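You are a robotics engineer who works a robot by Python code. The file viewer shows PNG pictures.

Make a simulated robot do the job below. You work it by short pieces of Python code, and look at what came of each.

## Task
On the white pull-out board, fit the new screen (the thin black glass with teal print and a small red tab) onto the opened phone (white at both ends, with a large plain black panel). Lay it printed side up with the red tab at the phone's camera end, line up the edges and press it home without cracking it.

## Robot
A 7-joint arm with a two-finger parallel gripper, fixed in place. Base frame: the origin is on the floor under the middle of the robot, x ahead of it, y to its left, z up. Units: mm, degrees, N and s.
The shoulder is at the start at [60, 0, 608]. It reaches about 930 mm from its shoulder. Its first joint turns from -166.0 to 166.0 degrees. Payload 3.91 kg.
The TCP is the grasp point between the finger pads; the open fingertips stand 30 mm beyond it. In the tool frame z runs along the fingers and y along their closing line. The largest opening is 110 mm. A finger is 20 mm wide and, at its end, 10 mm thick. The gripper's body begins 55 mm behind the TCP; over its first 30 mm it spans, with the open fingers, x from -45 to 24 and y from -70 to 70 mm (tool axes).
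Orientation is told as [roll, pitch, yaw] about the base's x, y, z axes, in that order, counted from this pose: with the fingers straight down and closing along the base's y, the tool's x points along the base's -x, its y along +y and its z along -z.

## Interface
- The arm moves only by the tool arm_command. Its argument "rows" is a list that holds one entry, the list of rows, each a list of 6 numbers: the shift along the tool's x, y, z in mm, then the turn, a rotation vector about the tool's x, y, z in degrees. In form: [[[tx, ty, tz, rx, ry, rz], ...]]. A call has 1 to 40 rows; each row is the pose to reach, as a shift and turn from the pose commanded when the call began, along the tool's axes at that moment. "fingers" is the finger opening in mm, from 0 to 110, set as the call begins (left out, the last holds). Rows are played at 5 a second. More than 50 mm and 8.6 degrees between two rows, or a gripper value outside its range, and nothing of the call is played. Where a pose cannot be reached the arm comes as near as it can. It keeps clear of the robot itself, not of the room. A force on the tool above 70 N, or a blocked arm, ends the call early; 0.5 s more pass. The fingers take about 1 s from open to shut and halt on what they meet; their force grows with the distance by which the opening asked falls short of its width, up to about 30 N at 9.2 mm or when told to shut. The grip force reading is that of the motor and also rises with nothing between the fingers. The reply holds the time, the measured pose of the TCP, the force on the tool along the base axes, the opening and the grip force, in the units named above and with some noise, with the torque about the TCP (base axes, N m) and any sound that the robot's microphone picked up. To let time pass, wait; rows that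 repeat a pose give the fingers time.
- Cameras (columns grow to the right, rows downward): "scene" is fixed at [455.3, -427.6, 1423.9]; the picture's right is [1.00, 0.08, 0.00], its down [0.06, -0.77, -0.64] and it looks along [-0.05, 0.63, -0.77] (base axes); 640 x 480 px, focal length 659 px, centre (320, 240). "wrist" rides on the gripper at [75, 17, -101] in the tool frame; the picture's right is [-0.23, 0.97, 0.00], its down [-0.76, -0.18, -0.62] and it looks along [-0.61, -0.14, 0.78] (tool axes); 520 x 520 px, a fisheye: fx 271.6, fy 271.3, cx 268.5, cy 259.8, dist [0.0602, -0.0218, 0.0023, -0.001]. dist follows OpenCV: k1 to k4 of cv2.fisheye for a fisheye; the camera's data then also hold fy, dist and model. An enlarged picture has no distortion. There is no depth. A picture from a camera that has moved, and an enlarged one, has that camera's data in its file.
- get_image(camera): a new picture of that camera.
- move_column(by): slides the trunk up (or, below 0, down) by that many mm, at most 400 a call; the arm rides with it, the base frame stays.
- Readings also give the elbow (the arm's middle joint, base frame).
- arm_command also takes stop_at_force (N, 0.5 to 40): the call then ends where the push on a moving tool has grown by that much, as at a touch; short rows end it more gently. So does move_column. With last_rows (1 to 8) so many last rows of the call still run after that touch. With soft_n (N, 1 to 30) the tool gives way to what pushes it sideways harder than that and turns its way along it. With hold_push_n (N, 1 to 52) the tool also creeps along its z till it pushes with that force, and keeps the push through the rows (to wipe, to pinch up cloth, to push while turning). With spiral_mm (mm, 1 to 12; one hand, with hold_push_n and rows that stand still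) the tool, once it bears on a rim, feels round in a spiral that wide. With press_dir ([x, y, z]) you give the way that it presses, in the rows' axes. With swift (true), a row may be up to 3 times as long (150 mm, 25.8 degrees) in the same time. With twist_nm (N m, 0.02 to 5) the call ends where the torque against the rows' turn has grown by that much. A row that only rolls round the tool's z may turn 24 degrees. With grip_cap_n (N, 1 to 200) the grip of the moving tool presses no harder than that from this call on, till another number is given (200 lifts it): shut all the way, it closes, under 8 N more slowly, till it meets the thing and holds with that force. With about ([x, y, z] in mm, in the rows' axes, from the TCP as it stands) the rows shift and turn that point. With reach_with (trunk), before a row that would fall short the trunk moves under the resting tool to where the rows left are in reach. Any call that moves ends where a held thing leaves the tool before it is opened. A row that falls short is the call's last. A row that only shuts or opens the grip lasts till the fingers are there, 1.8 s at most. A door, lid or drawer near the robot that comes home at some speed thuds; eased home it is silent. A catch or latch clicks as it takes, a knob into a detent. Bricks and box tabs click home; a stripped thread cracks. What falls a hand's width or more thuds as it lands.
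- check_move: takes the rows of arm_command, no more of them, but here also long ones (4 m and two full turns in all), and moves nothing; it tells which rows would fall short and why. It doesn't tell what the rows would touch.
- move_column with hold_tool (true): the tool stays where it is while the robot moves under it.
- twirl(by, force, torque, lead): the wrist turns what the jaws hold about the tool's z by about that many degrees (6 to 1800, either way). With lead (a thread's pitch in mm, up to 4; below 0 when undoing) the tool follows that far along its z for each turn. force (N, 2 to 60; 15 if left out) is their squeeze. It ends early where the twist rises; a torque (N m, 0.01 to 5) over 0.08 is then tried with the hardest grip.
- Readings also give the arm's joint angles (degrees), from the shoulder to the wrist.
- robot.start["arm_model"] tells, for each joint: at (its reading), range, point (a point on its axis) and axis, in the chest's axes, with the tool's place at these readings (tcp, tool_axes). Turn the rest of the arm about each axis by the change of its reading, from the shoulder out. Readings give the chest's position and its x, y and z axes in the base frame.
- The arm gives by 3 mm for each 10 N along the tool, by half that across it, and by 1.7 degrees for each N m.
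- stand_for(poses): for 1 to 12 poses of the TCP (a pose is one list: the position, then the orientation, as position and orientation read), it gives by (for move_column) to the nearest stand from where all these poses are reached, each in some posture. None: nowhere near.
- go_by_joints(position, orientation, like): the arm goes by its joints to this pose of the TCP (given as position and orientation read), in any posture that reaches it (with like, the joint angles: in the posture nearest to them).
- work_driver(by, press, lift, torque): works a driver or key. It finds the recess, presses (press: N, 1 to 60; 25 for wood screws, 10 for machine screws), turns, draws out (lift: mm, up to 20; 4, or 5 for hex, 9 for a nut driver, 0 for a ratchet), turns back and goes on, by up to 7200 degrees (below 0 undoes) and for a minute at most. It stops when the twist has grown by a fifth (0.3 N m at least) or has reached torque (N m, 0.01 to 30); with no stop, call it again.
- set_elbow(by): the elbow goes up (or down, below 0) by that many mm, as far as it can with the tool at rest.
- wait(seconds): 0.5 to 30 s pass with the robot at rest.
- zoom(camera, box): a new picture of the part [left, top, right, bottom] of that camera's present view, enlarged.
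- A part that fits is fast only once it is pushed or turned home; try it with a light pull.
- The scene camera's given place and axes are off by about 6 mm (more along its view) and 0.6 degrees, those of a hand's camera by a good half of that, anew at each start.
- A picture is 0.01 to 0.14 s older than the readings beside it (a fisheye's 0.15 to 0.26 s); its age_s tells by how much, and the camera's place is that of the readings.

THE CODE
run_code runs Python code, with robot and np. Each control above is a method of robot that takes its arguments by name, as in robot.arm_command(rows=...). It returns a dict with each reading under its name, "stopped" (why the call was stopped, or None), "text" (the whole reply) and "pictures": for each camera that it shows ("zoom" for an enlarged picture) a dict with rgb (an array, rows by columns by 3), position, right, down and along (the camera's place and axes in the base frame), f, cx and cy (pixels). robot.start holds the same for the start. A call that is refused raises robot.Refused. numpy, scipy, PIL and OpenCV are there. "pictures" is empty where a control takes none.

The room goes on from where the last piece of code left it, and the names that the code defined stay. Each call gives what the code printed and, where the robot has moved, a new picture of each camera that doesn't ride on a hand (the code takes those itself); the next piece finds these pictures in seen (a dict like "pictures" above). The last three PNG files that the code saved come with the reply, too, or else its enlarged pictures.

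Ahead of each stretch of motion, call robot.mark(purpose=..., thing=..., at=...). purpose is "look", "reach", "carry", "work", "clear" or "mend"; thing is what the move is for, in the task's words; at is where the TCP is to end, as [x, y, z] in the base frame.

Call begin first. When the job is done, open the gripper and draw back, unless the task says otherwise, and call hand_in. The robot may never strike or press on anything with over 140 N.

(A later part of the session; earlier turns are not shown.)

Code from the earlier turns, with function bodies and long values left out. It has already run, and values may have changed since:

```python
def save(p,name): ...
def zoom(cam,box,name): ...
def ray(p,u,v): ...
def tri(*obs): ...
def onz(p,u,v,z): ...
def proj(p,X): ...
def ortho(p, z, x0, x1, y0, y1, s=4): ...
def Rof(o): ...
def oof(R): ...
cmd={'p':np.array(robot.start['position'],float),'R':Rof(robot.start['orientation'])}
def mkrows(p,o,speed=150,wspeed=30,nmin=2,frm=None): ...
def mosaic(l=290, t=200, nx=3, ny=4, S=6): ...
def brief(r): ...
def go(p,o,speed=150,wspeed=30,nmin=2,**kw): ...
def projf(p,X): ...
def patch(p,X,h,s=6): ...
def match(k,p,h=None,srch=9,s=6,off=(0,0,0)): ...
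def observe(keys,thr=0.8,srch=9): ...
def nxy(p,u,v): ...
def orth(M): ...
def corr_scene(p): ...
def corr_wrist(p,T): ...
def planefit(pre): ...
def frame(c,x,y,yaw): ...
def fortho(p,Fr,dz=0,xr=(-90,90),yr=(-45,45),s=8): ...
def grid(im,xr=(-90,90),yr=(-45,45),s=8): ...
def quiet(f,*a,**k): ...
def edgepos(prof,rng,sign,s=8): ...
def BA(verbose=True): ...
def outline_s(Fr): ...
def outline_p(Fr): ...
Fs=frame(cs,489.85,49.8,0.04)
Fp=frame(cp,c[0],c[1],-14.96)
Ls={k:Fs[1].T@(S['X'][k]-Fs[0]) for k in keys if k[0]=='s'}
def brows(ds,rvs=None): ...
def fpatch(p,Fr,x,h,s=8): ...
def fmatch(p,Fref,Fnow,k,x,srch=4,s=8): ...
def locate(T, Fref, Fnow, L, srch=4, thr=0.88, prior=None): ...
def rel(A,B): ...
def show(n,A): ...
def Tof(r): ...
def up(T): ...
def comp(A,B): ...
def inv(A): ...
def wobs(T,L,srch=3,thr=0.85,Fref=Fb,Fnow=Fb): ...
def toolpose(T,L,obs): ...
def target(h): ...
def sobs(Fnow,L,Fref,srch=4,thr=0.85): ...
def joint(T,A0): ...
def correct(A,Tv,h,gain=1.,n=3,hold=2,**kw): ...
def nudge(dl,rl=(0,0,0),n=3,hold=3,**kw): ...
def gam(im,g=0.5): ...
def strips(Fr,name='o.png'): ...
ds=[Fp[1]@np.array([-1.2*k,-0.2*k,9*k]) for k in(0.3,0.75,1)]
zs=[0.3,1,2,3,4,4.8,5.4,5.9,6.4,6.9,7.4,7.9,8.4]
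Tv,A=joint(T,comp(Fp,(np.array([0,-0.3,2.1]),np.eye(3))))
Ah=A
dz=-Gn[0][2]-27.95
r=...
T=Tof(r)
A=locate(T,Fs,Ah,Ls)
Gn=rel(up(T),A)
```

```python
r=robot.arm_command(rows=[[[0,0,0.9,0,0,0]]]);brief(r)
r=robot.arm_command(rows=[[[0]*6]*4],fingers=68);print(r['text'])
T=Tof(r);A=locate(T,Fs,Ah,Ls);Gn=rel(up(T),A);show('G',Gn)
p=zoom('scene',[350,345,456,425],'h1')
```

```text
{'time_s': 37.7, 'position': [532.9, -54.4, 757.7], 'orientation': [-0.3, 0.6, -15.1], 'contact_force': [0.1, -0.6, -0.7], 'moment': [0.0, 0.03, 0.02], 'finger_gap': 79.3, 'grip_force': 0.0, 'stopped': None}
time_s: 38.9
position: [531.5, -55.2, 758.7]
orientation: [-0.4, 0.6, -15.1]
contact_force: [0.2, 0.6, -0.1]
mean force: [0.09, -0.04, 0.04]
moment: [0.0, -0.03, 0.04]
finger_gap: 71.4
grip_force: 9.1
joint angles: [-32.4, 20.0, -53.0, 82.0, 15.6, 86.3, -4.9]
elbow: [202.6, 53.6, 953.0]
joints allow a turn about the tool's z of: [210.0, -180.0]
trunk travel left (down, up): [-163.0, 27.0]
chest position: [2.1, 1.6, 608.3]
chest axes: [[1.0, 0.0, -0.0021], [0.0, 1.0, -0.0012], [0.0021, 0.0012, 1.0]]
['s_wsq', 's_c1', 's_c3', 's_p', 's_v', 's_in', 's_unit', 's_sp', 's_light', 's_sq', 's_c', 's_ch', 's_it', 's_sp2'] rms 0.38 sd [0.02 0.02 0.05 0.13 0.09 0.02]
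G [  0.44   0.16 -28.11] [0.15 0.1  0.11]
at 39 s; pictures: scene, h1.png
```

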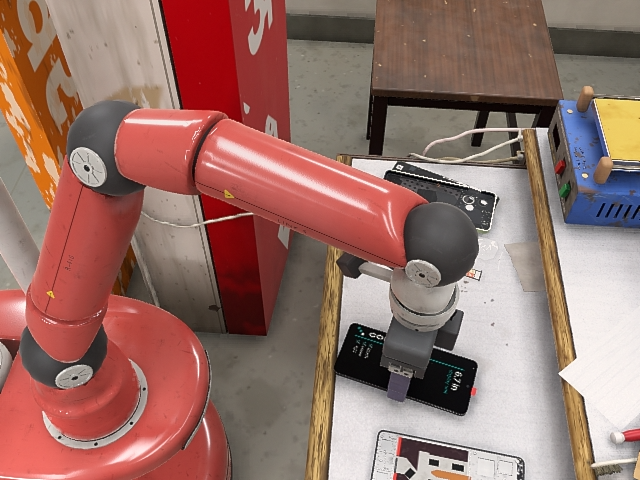

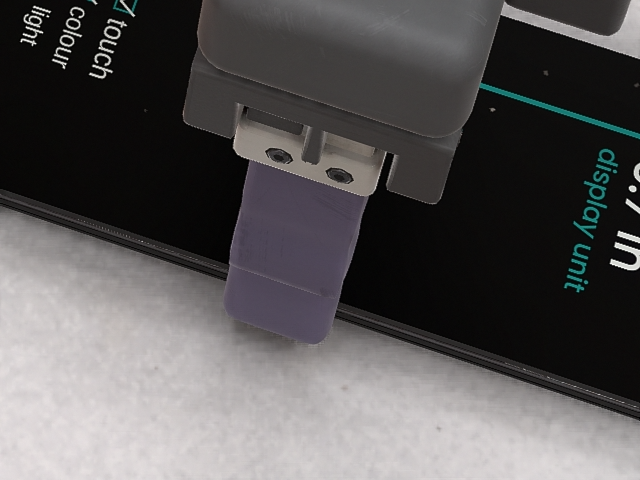

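```python
r=robot.arm_command(rows=[[[0,0,-z,0,0,0] for z in(0.8,2,3,3,3,3)]],fingers=68);print(r['text'])
T=Tof(r);Tv,A=joint(T,comp(up(T),Gn));show('screen in phone',rel(Fp,A));show('G',rel(up(Tv),A))
strips(Fp)
```

```text
time_s: 40.2
position: [532.4, -55.8, 759.7]
orientation: [-0.4, 0.6, -15.1]
contact_force: [-0.5, 0.3, -1.2]
mean force: [-0.12, 0.31, -1.12]
moment: [0.03, -0.01, -0.02]
finger_gap: 71.4
grip_force: 8.6
joint angles: [-32.1, 20.2, -52.9, 81.4, 15.6, 86.8, -4.9]
elbow: [204.4, 53.7, 950.3]
joints allow a turn about the tool's z of: [210.0, -180.0]
trunk travel left (down, up): [-163.0, 27.0]
chest position: [2.1, 1.6, 608.3]
chest axes: [[1.0, 0.0, -0.0022], [0.0, 1.0, -0.0012], [0.0022, 0.0012, 1.0]]
['b_2', 'b_4', 'w_1', 'w_3', 'w_4', 'w_5'] 15 ['s_wsq', 's_c1', 's_c3', 's_67', 's_in', 's_unit', 's_light', 's_sq', 's_c', 's_ch', 's_hole', 's_le'] rms 0.27 sd [0.03 0.07 0.12 0.11 0.08 0.04]
screen in phone [1.15 0.35 4.52] [ 0.01  0.01 -0.08]
G [  0.43   0.16 -28.1 ] [0.17 0.13 0.11]
at 40 s; pictures: scene, o.png
```

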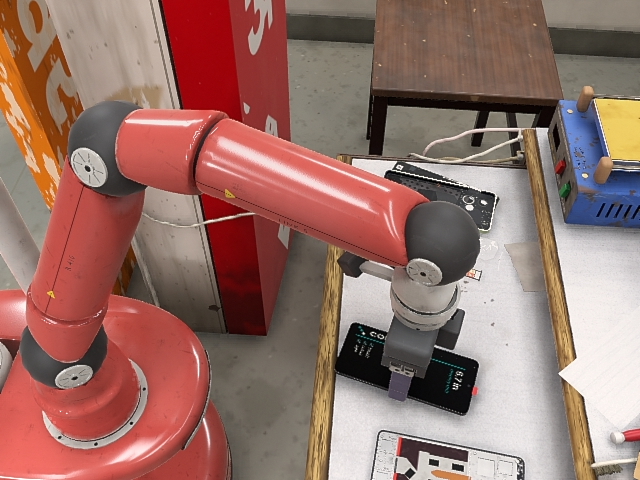

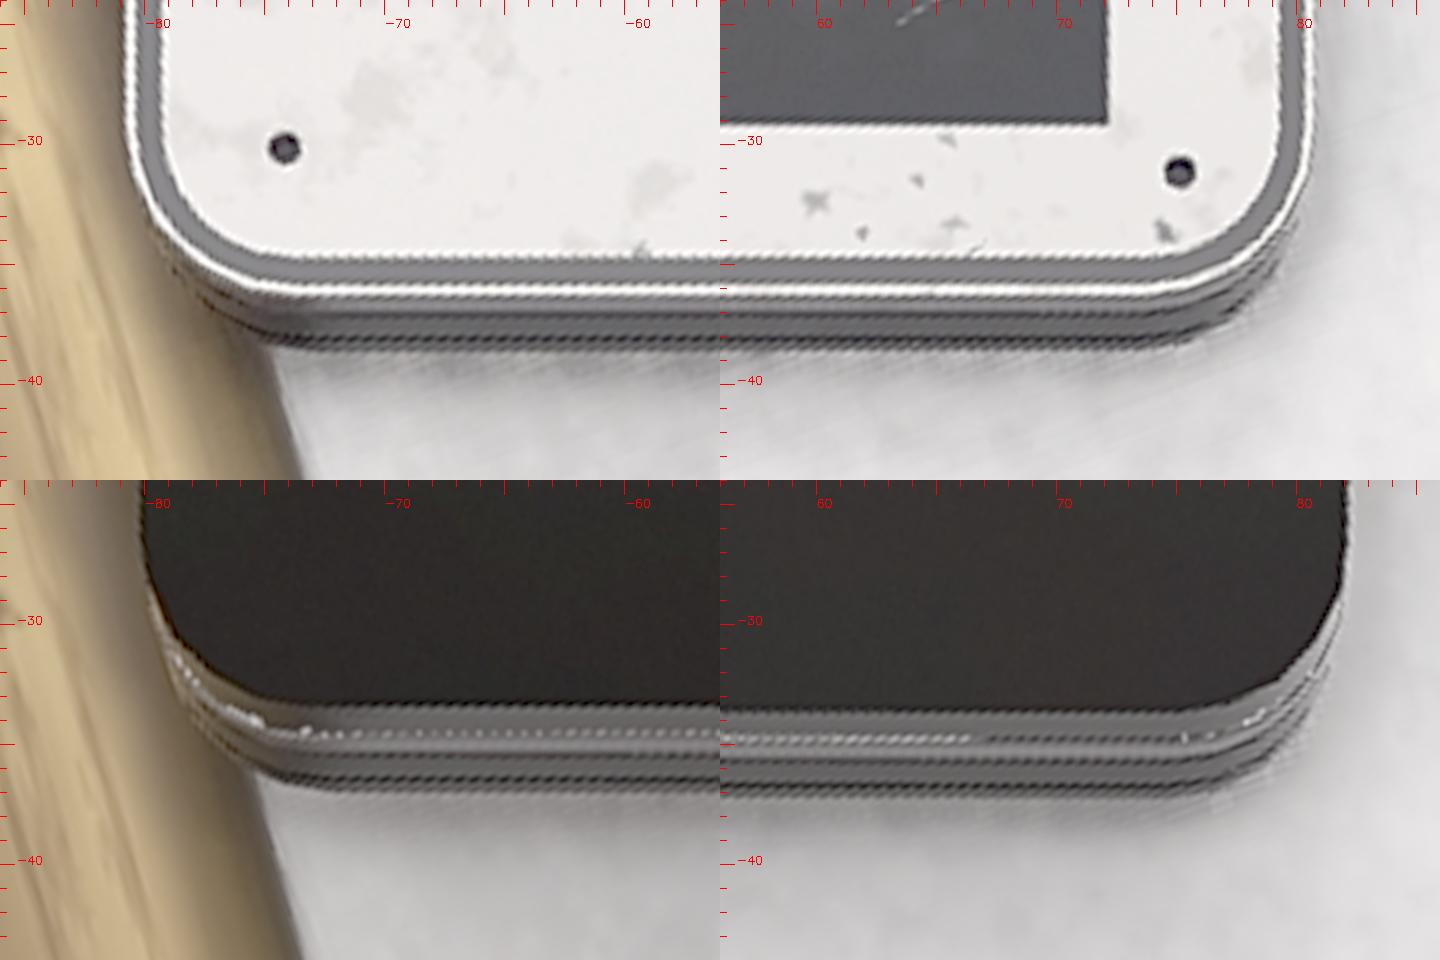

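```python
robot.mark(purpose='carry',thing='the phone with its new screen',at=[532.5,-55.5,757.3])
r=robot.arm_command(rows=[[[0,0,z,0,0,0] for z in(1,2,2.7,3.2,3.2)]],fingers=68,stop_at_force=3);print(r['text'])
robot.mark(purpose='clear',thing='the phone with its new screen',at=[490,10,870])
r=robot.arm_command(rows=[[[0]*6]*2],fingers=90);brief(r)
assert r['finger_gap']>78
cmd['p'],cmd['R']=Tof(r)
n=8;t=np.arange(1,n+1)/n;s=t*t*(3-2*t);d=np.array([490,10,870])-cmd['p']
r=robot.arm_command(rows=[brows([[d[0]*k*k,d[1]*k*k,d[2]*k] for k in s])]);print(r['text'])
p=zoom('scene',[320,305,490,432],'h1');p=zoom('wrist',[110,70,310,270],'h3');strips(Fp)
```

```text
time_s: 41.4
position: [533.0, -54.4, 757.4]
orientation: [-0.4, 0.6, -15.1]
contact_force: [0.5, -0.6, 0.0]
moment: [-0.02, 0.0, 0.0]
finger_gap: 71.4
grip_force: 9.2
joint angles: [-32.2, 20.1, -52.9, 81.9, 15.6, 86.3, -4.9]
elbow: [204.8, 52.7, 954.2]
joints allow a turn about the tool's z of: [210.0, -180.0]
trunk travel left (down, up): [-163.0, 27.0]
chest position: [2.0, 1.6, 608.3]
chest axes: [[1.0, 0.0, -0.002], [0.0, 1.0, -0.0011], [0.002, 0.0011, 1.0]]
{'time_s': 42.2, 'position': [531.6, -54.0, 756.0], 'orientation': [-0.5, 0.6, -15.1], 'contact_force': [0.0, -0.3, 0.5], 'moment': [-0.02, -0.01, 0.0], 'finger_gap': 90.6, 'grip_force': 0.2, 'stopped': None}
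time_s: 44.3
position: [491.4, 8.8, 871.3]
orientation: [-0.3, 0.6, -15.2]
contact_force: [0.3, 0.0, 0.4]
moment: [-0.01, -0.01, 0.0]
finger_gap: 90.6
grip_force: 0.1
joint angles: [-39.7, 13.5, -51.1, 68.9, 10.7, 102.9, 6.8]
elbow: [168.8, 49.9, 965.5]
joints allow a turn about the tool's z of: [190.0, -180.0]
trunk travel left (down, up): [-163.0, 27.0]
chest position: [1.9, 1.8, 608.3]
chest axes: [[1.0, 0.0, -0.0018], [0.0, 1.0, -0.0014], [0.0018, 0.0014, 1.0]]
at 44 s; pictures: scene, h1.png, h3.png, o.png
```

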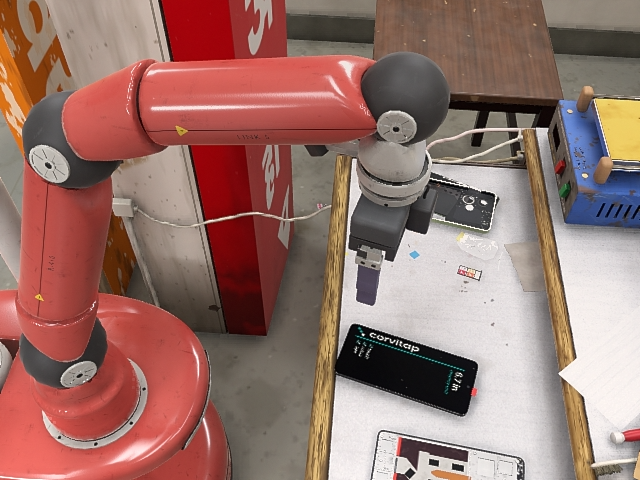

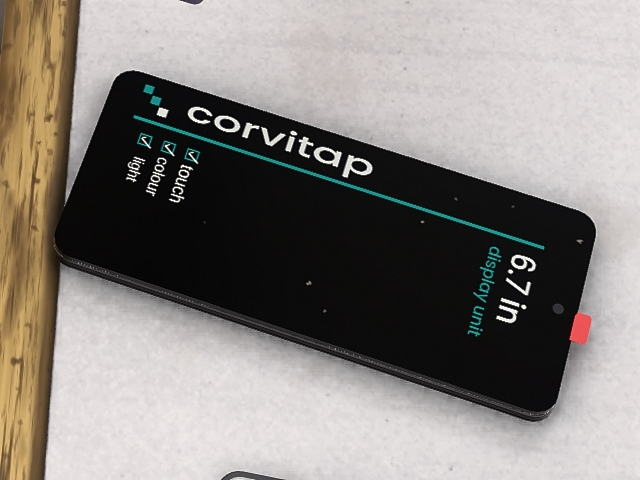

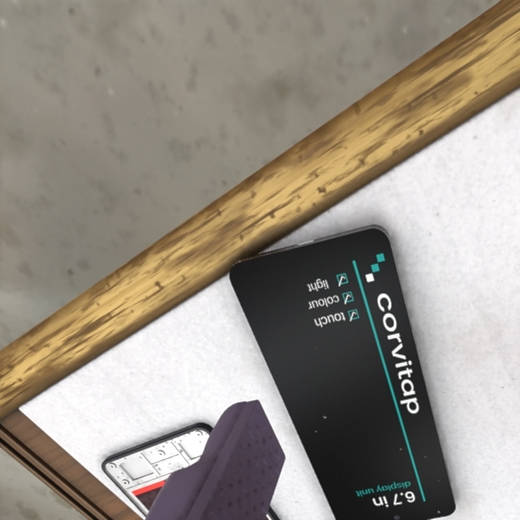

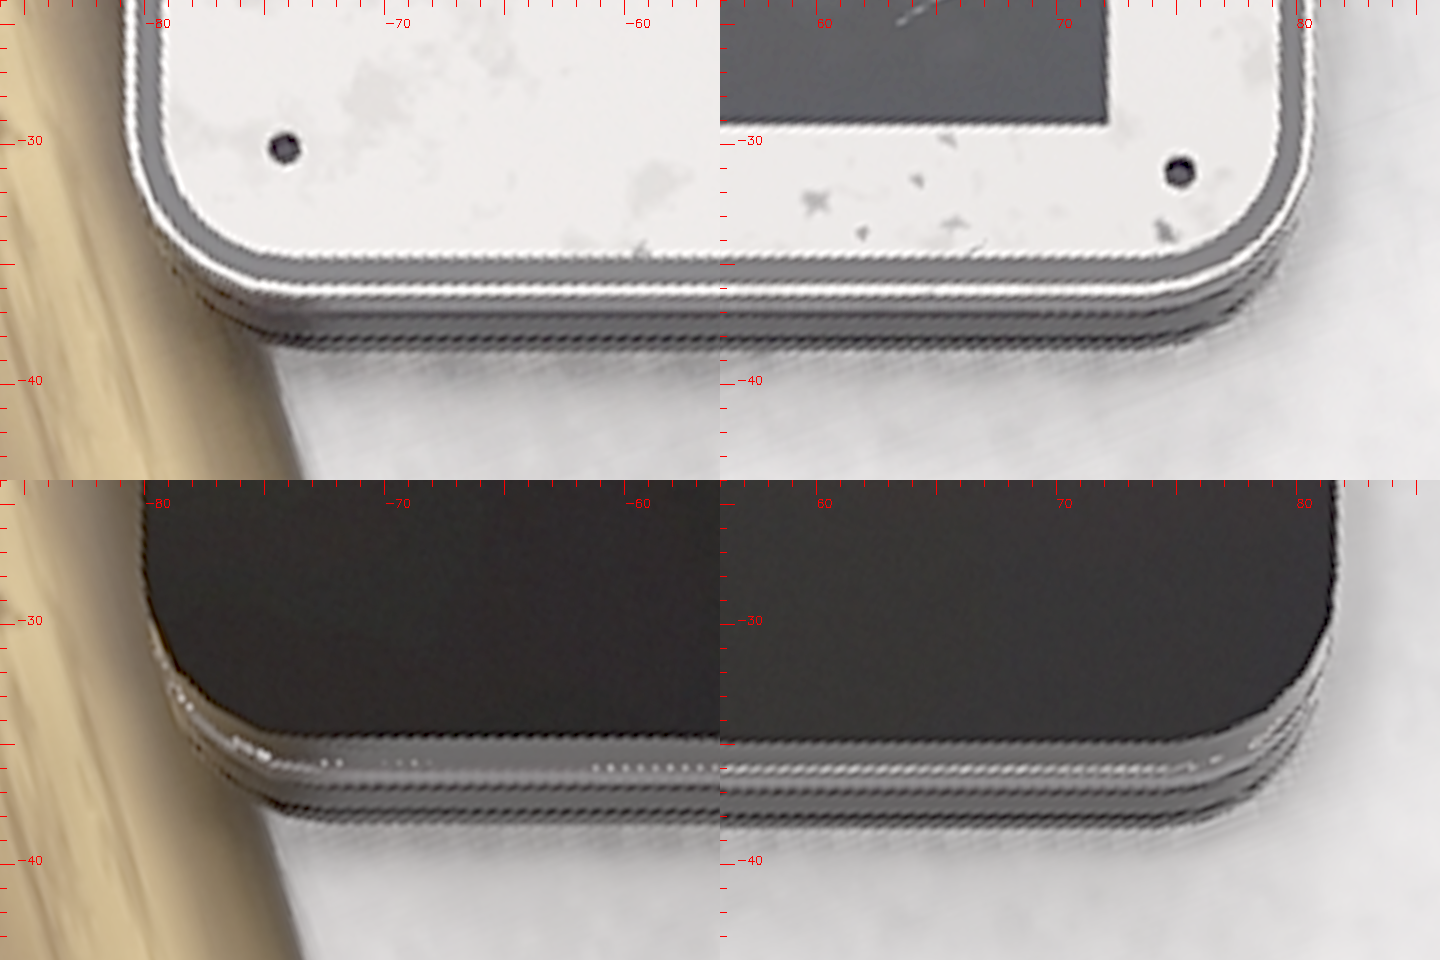

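Request:
hand_in()

```text
Handed in.
```

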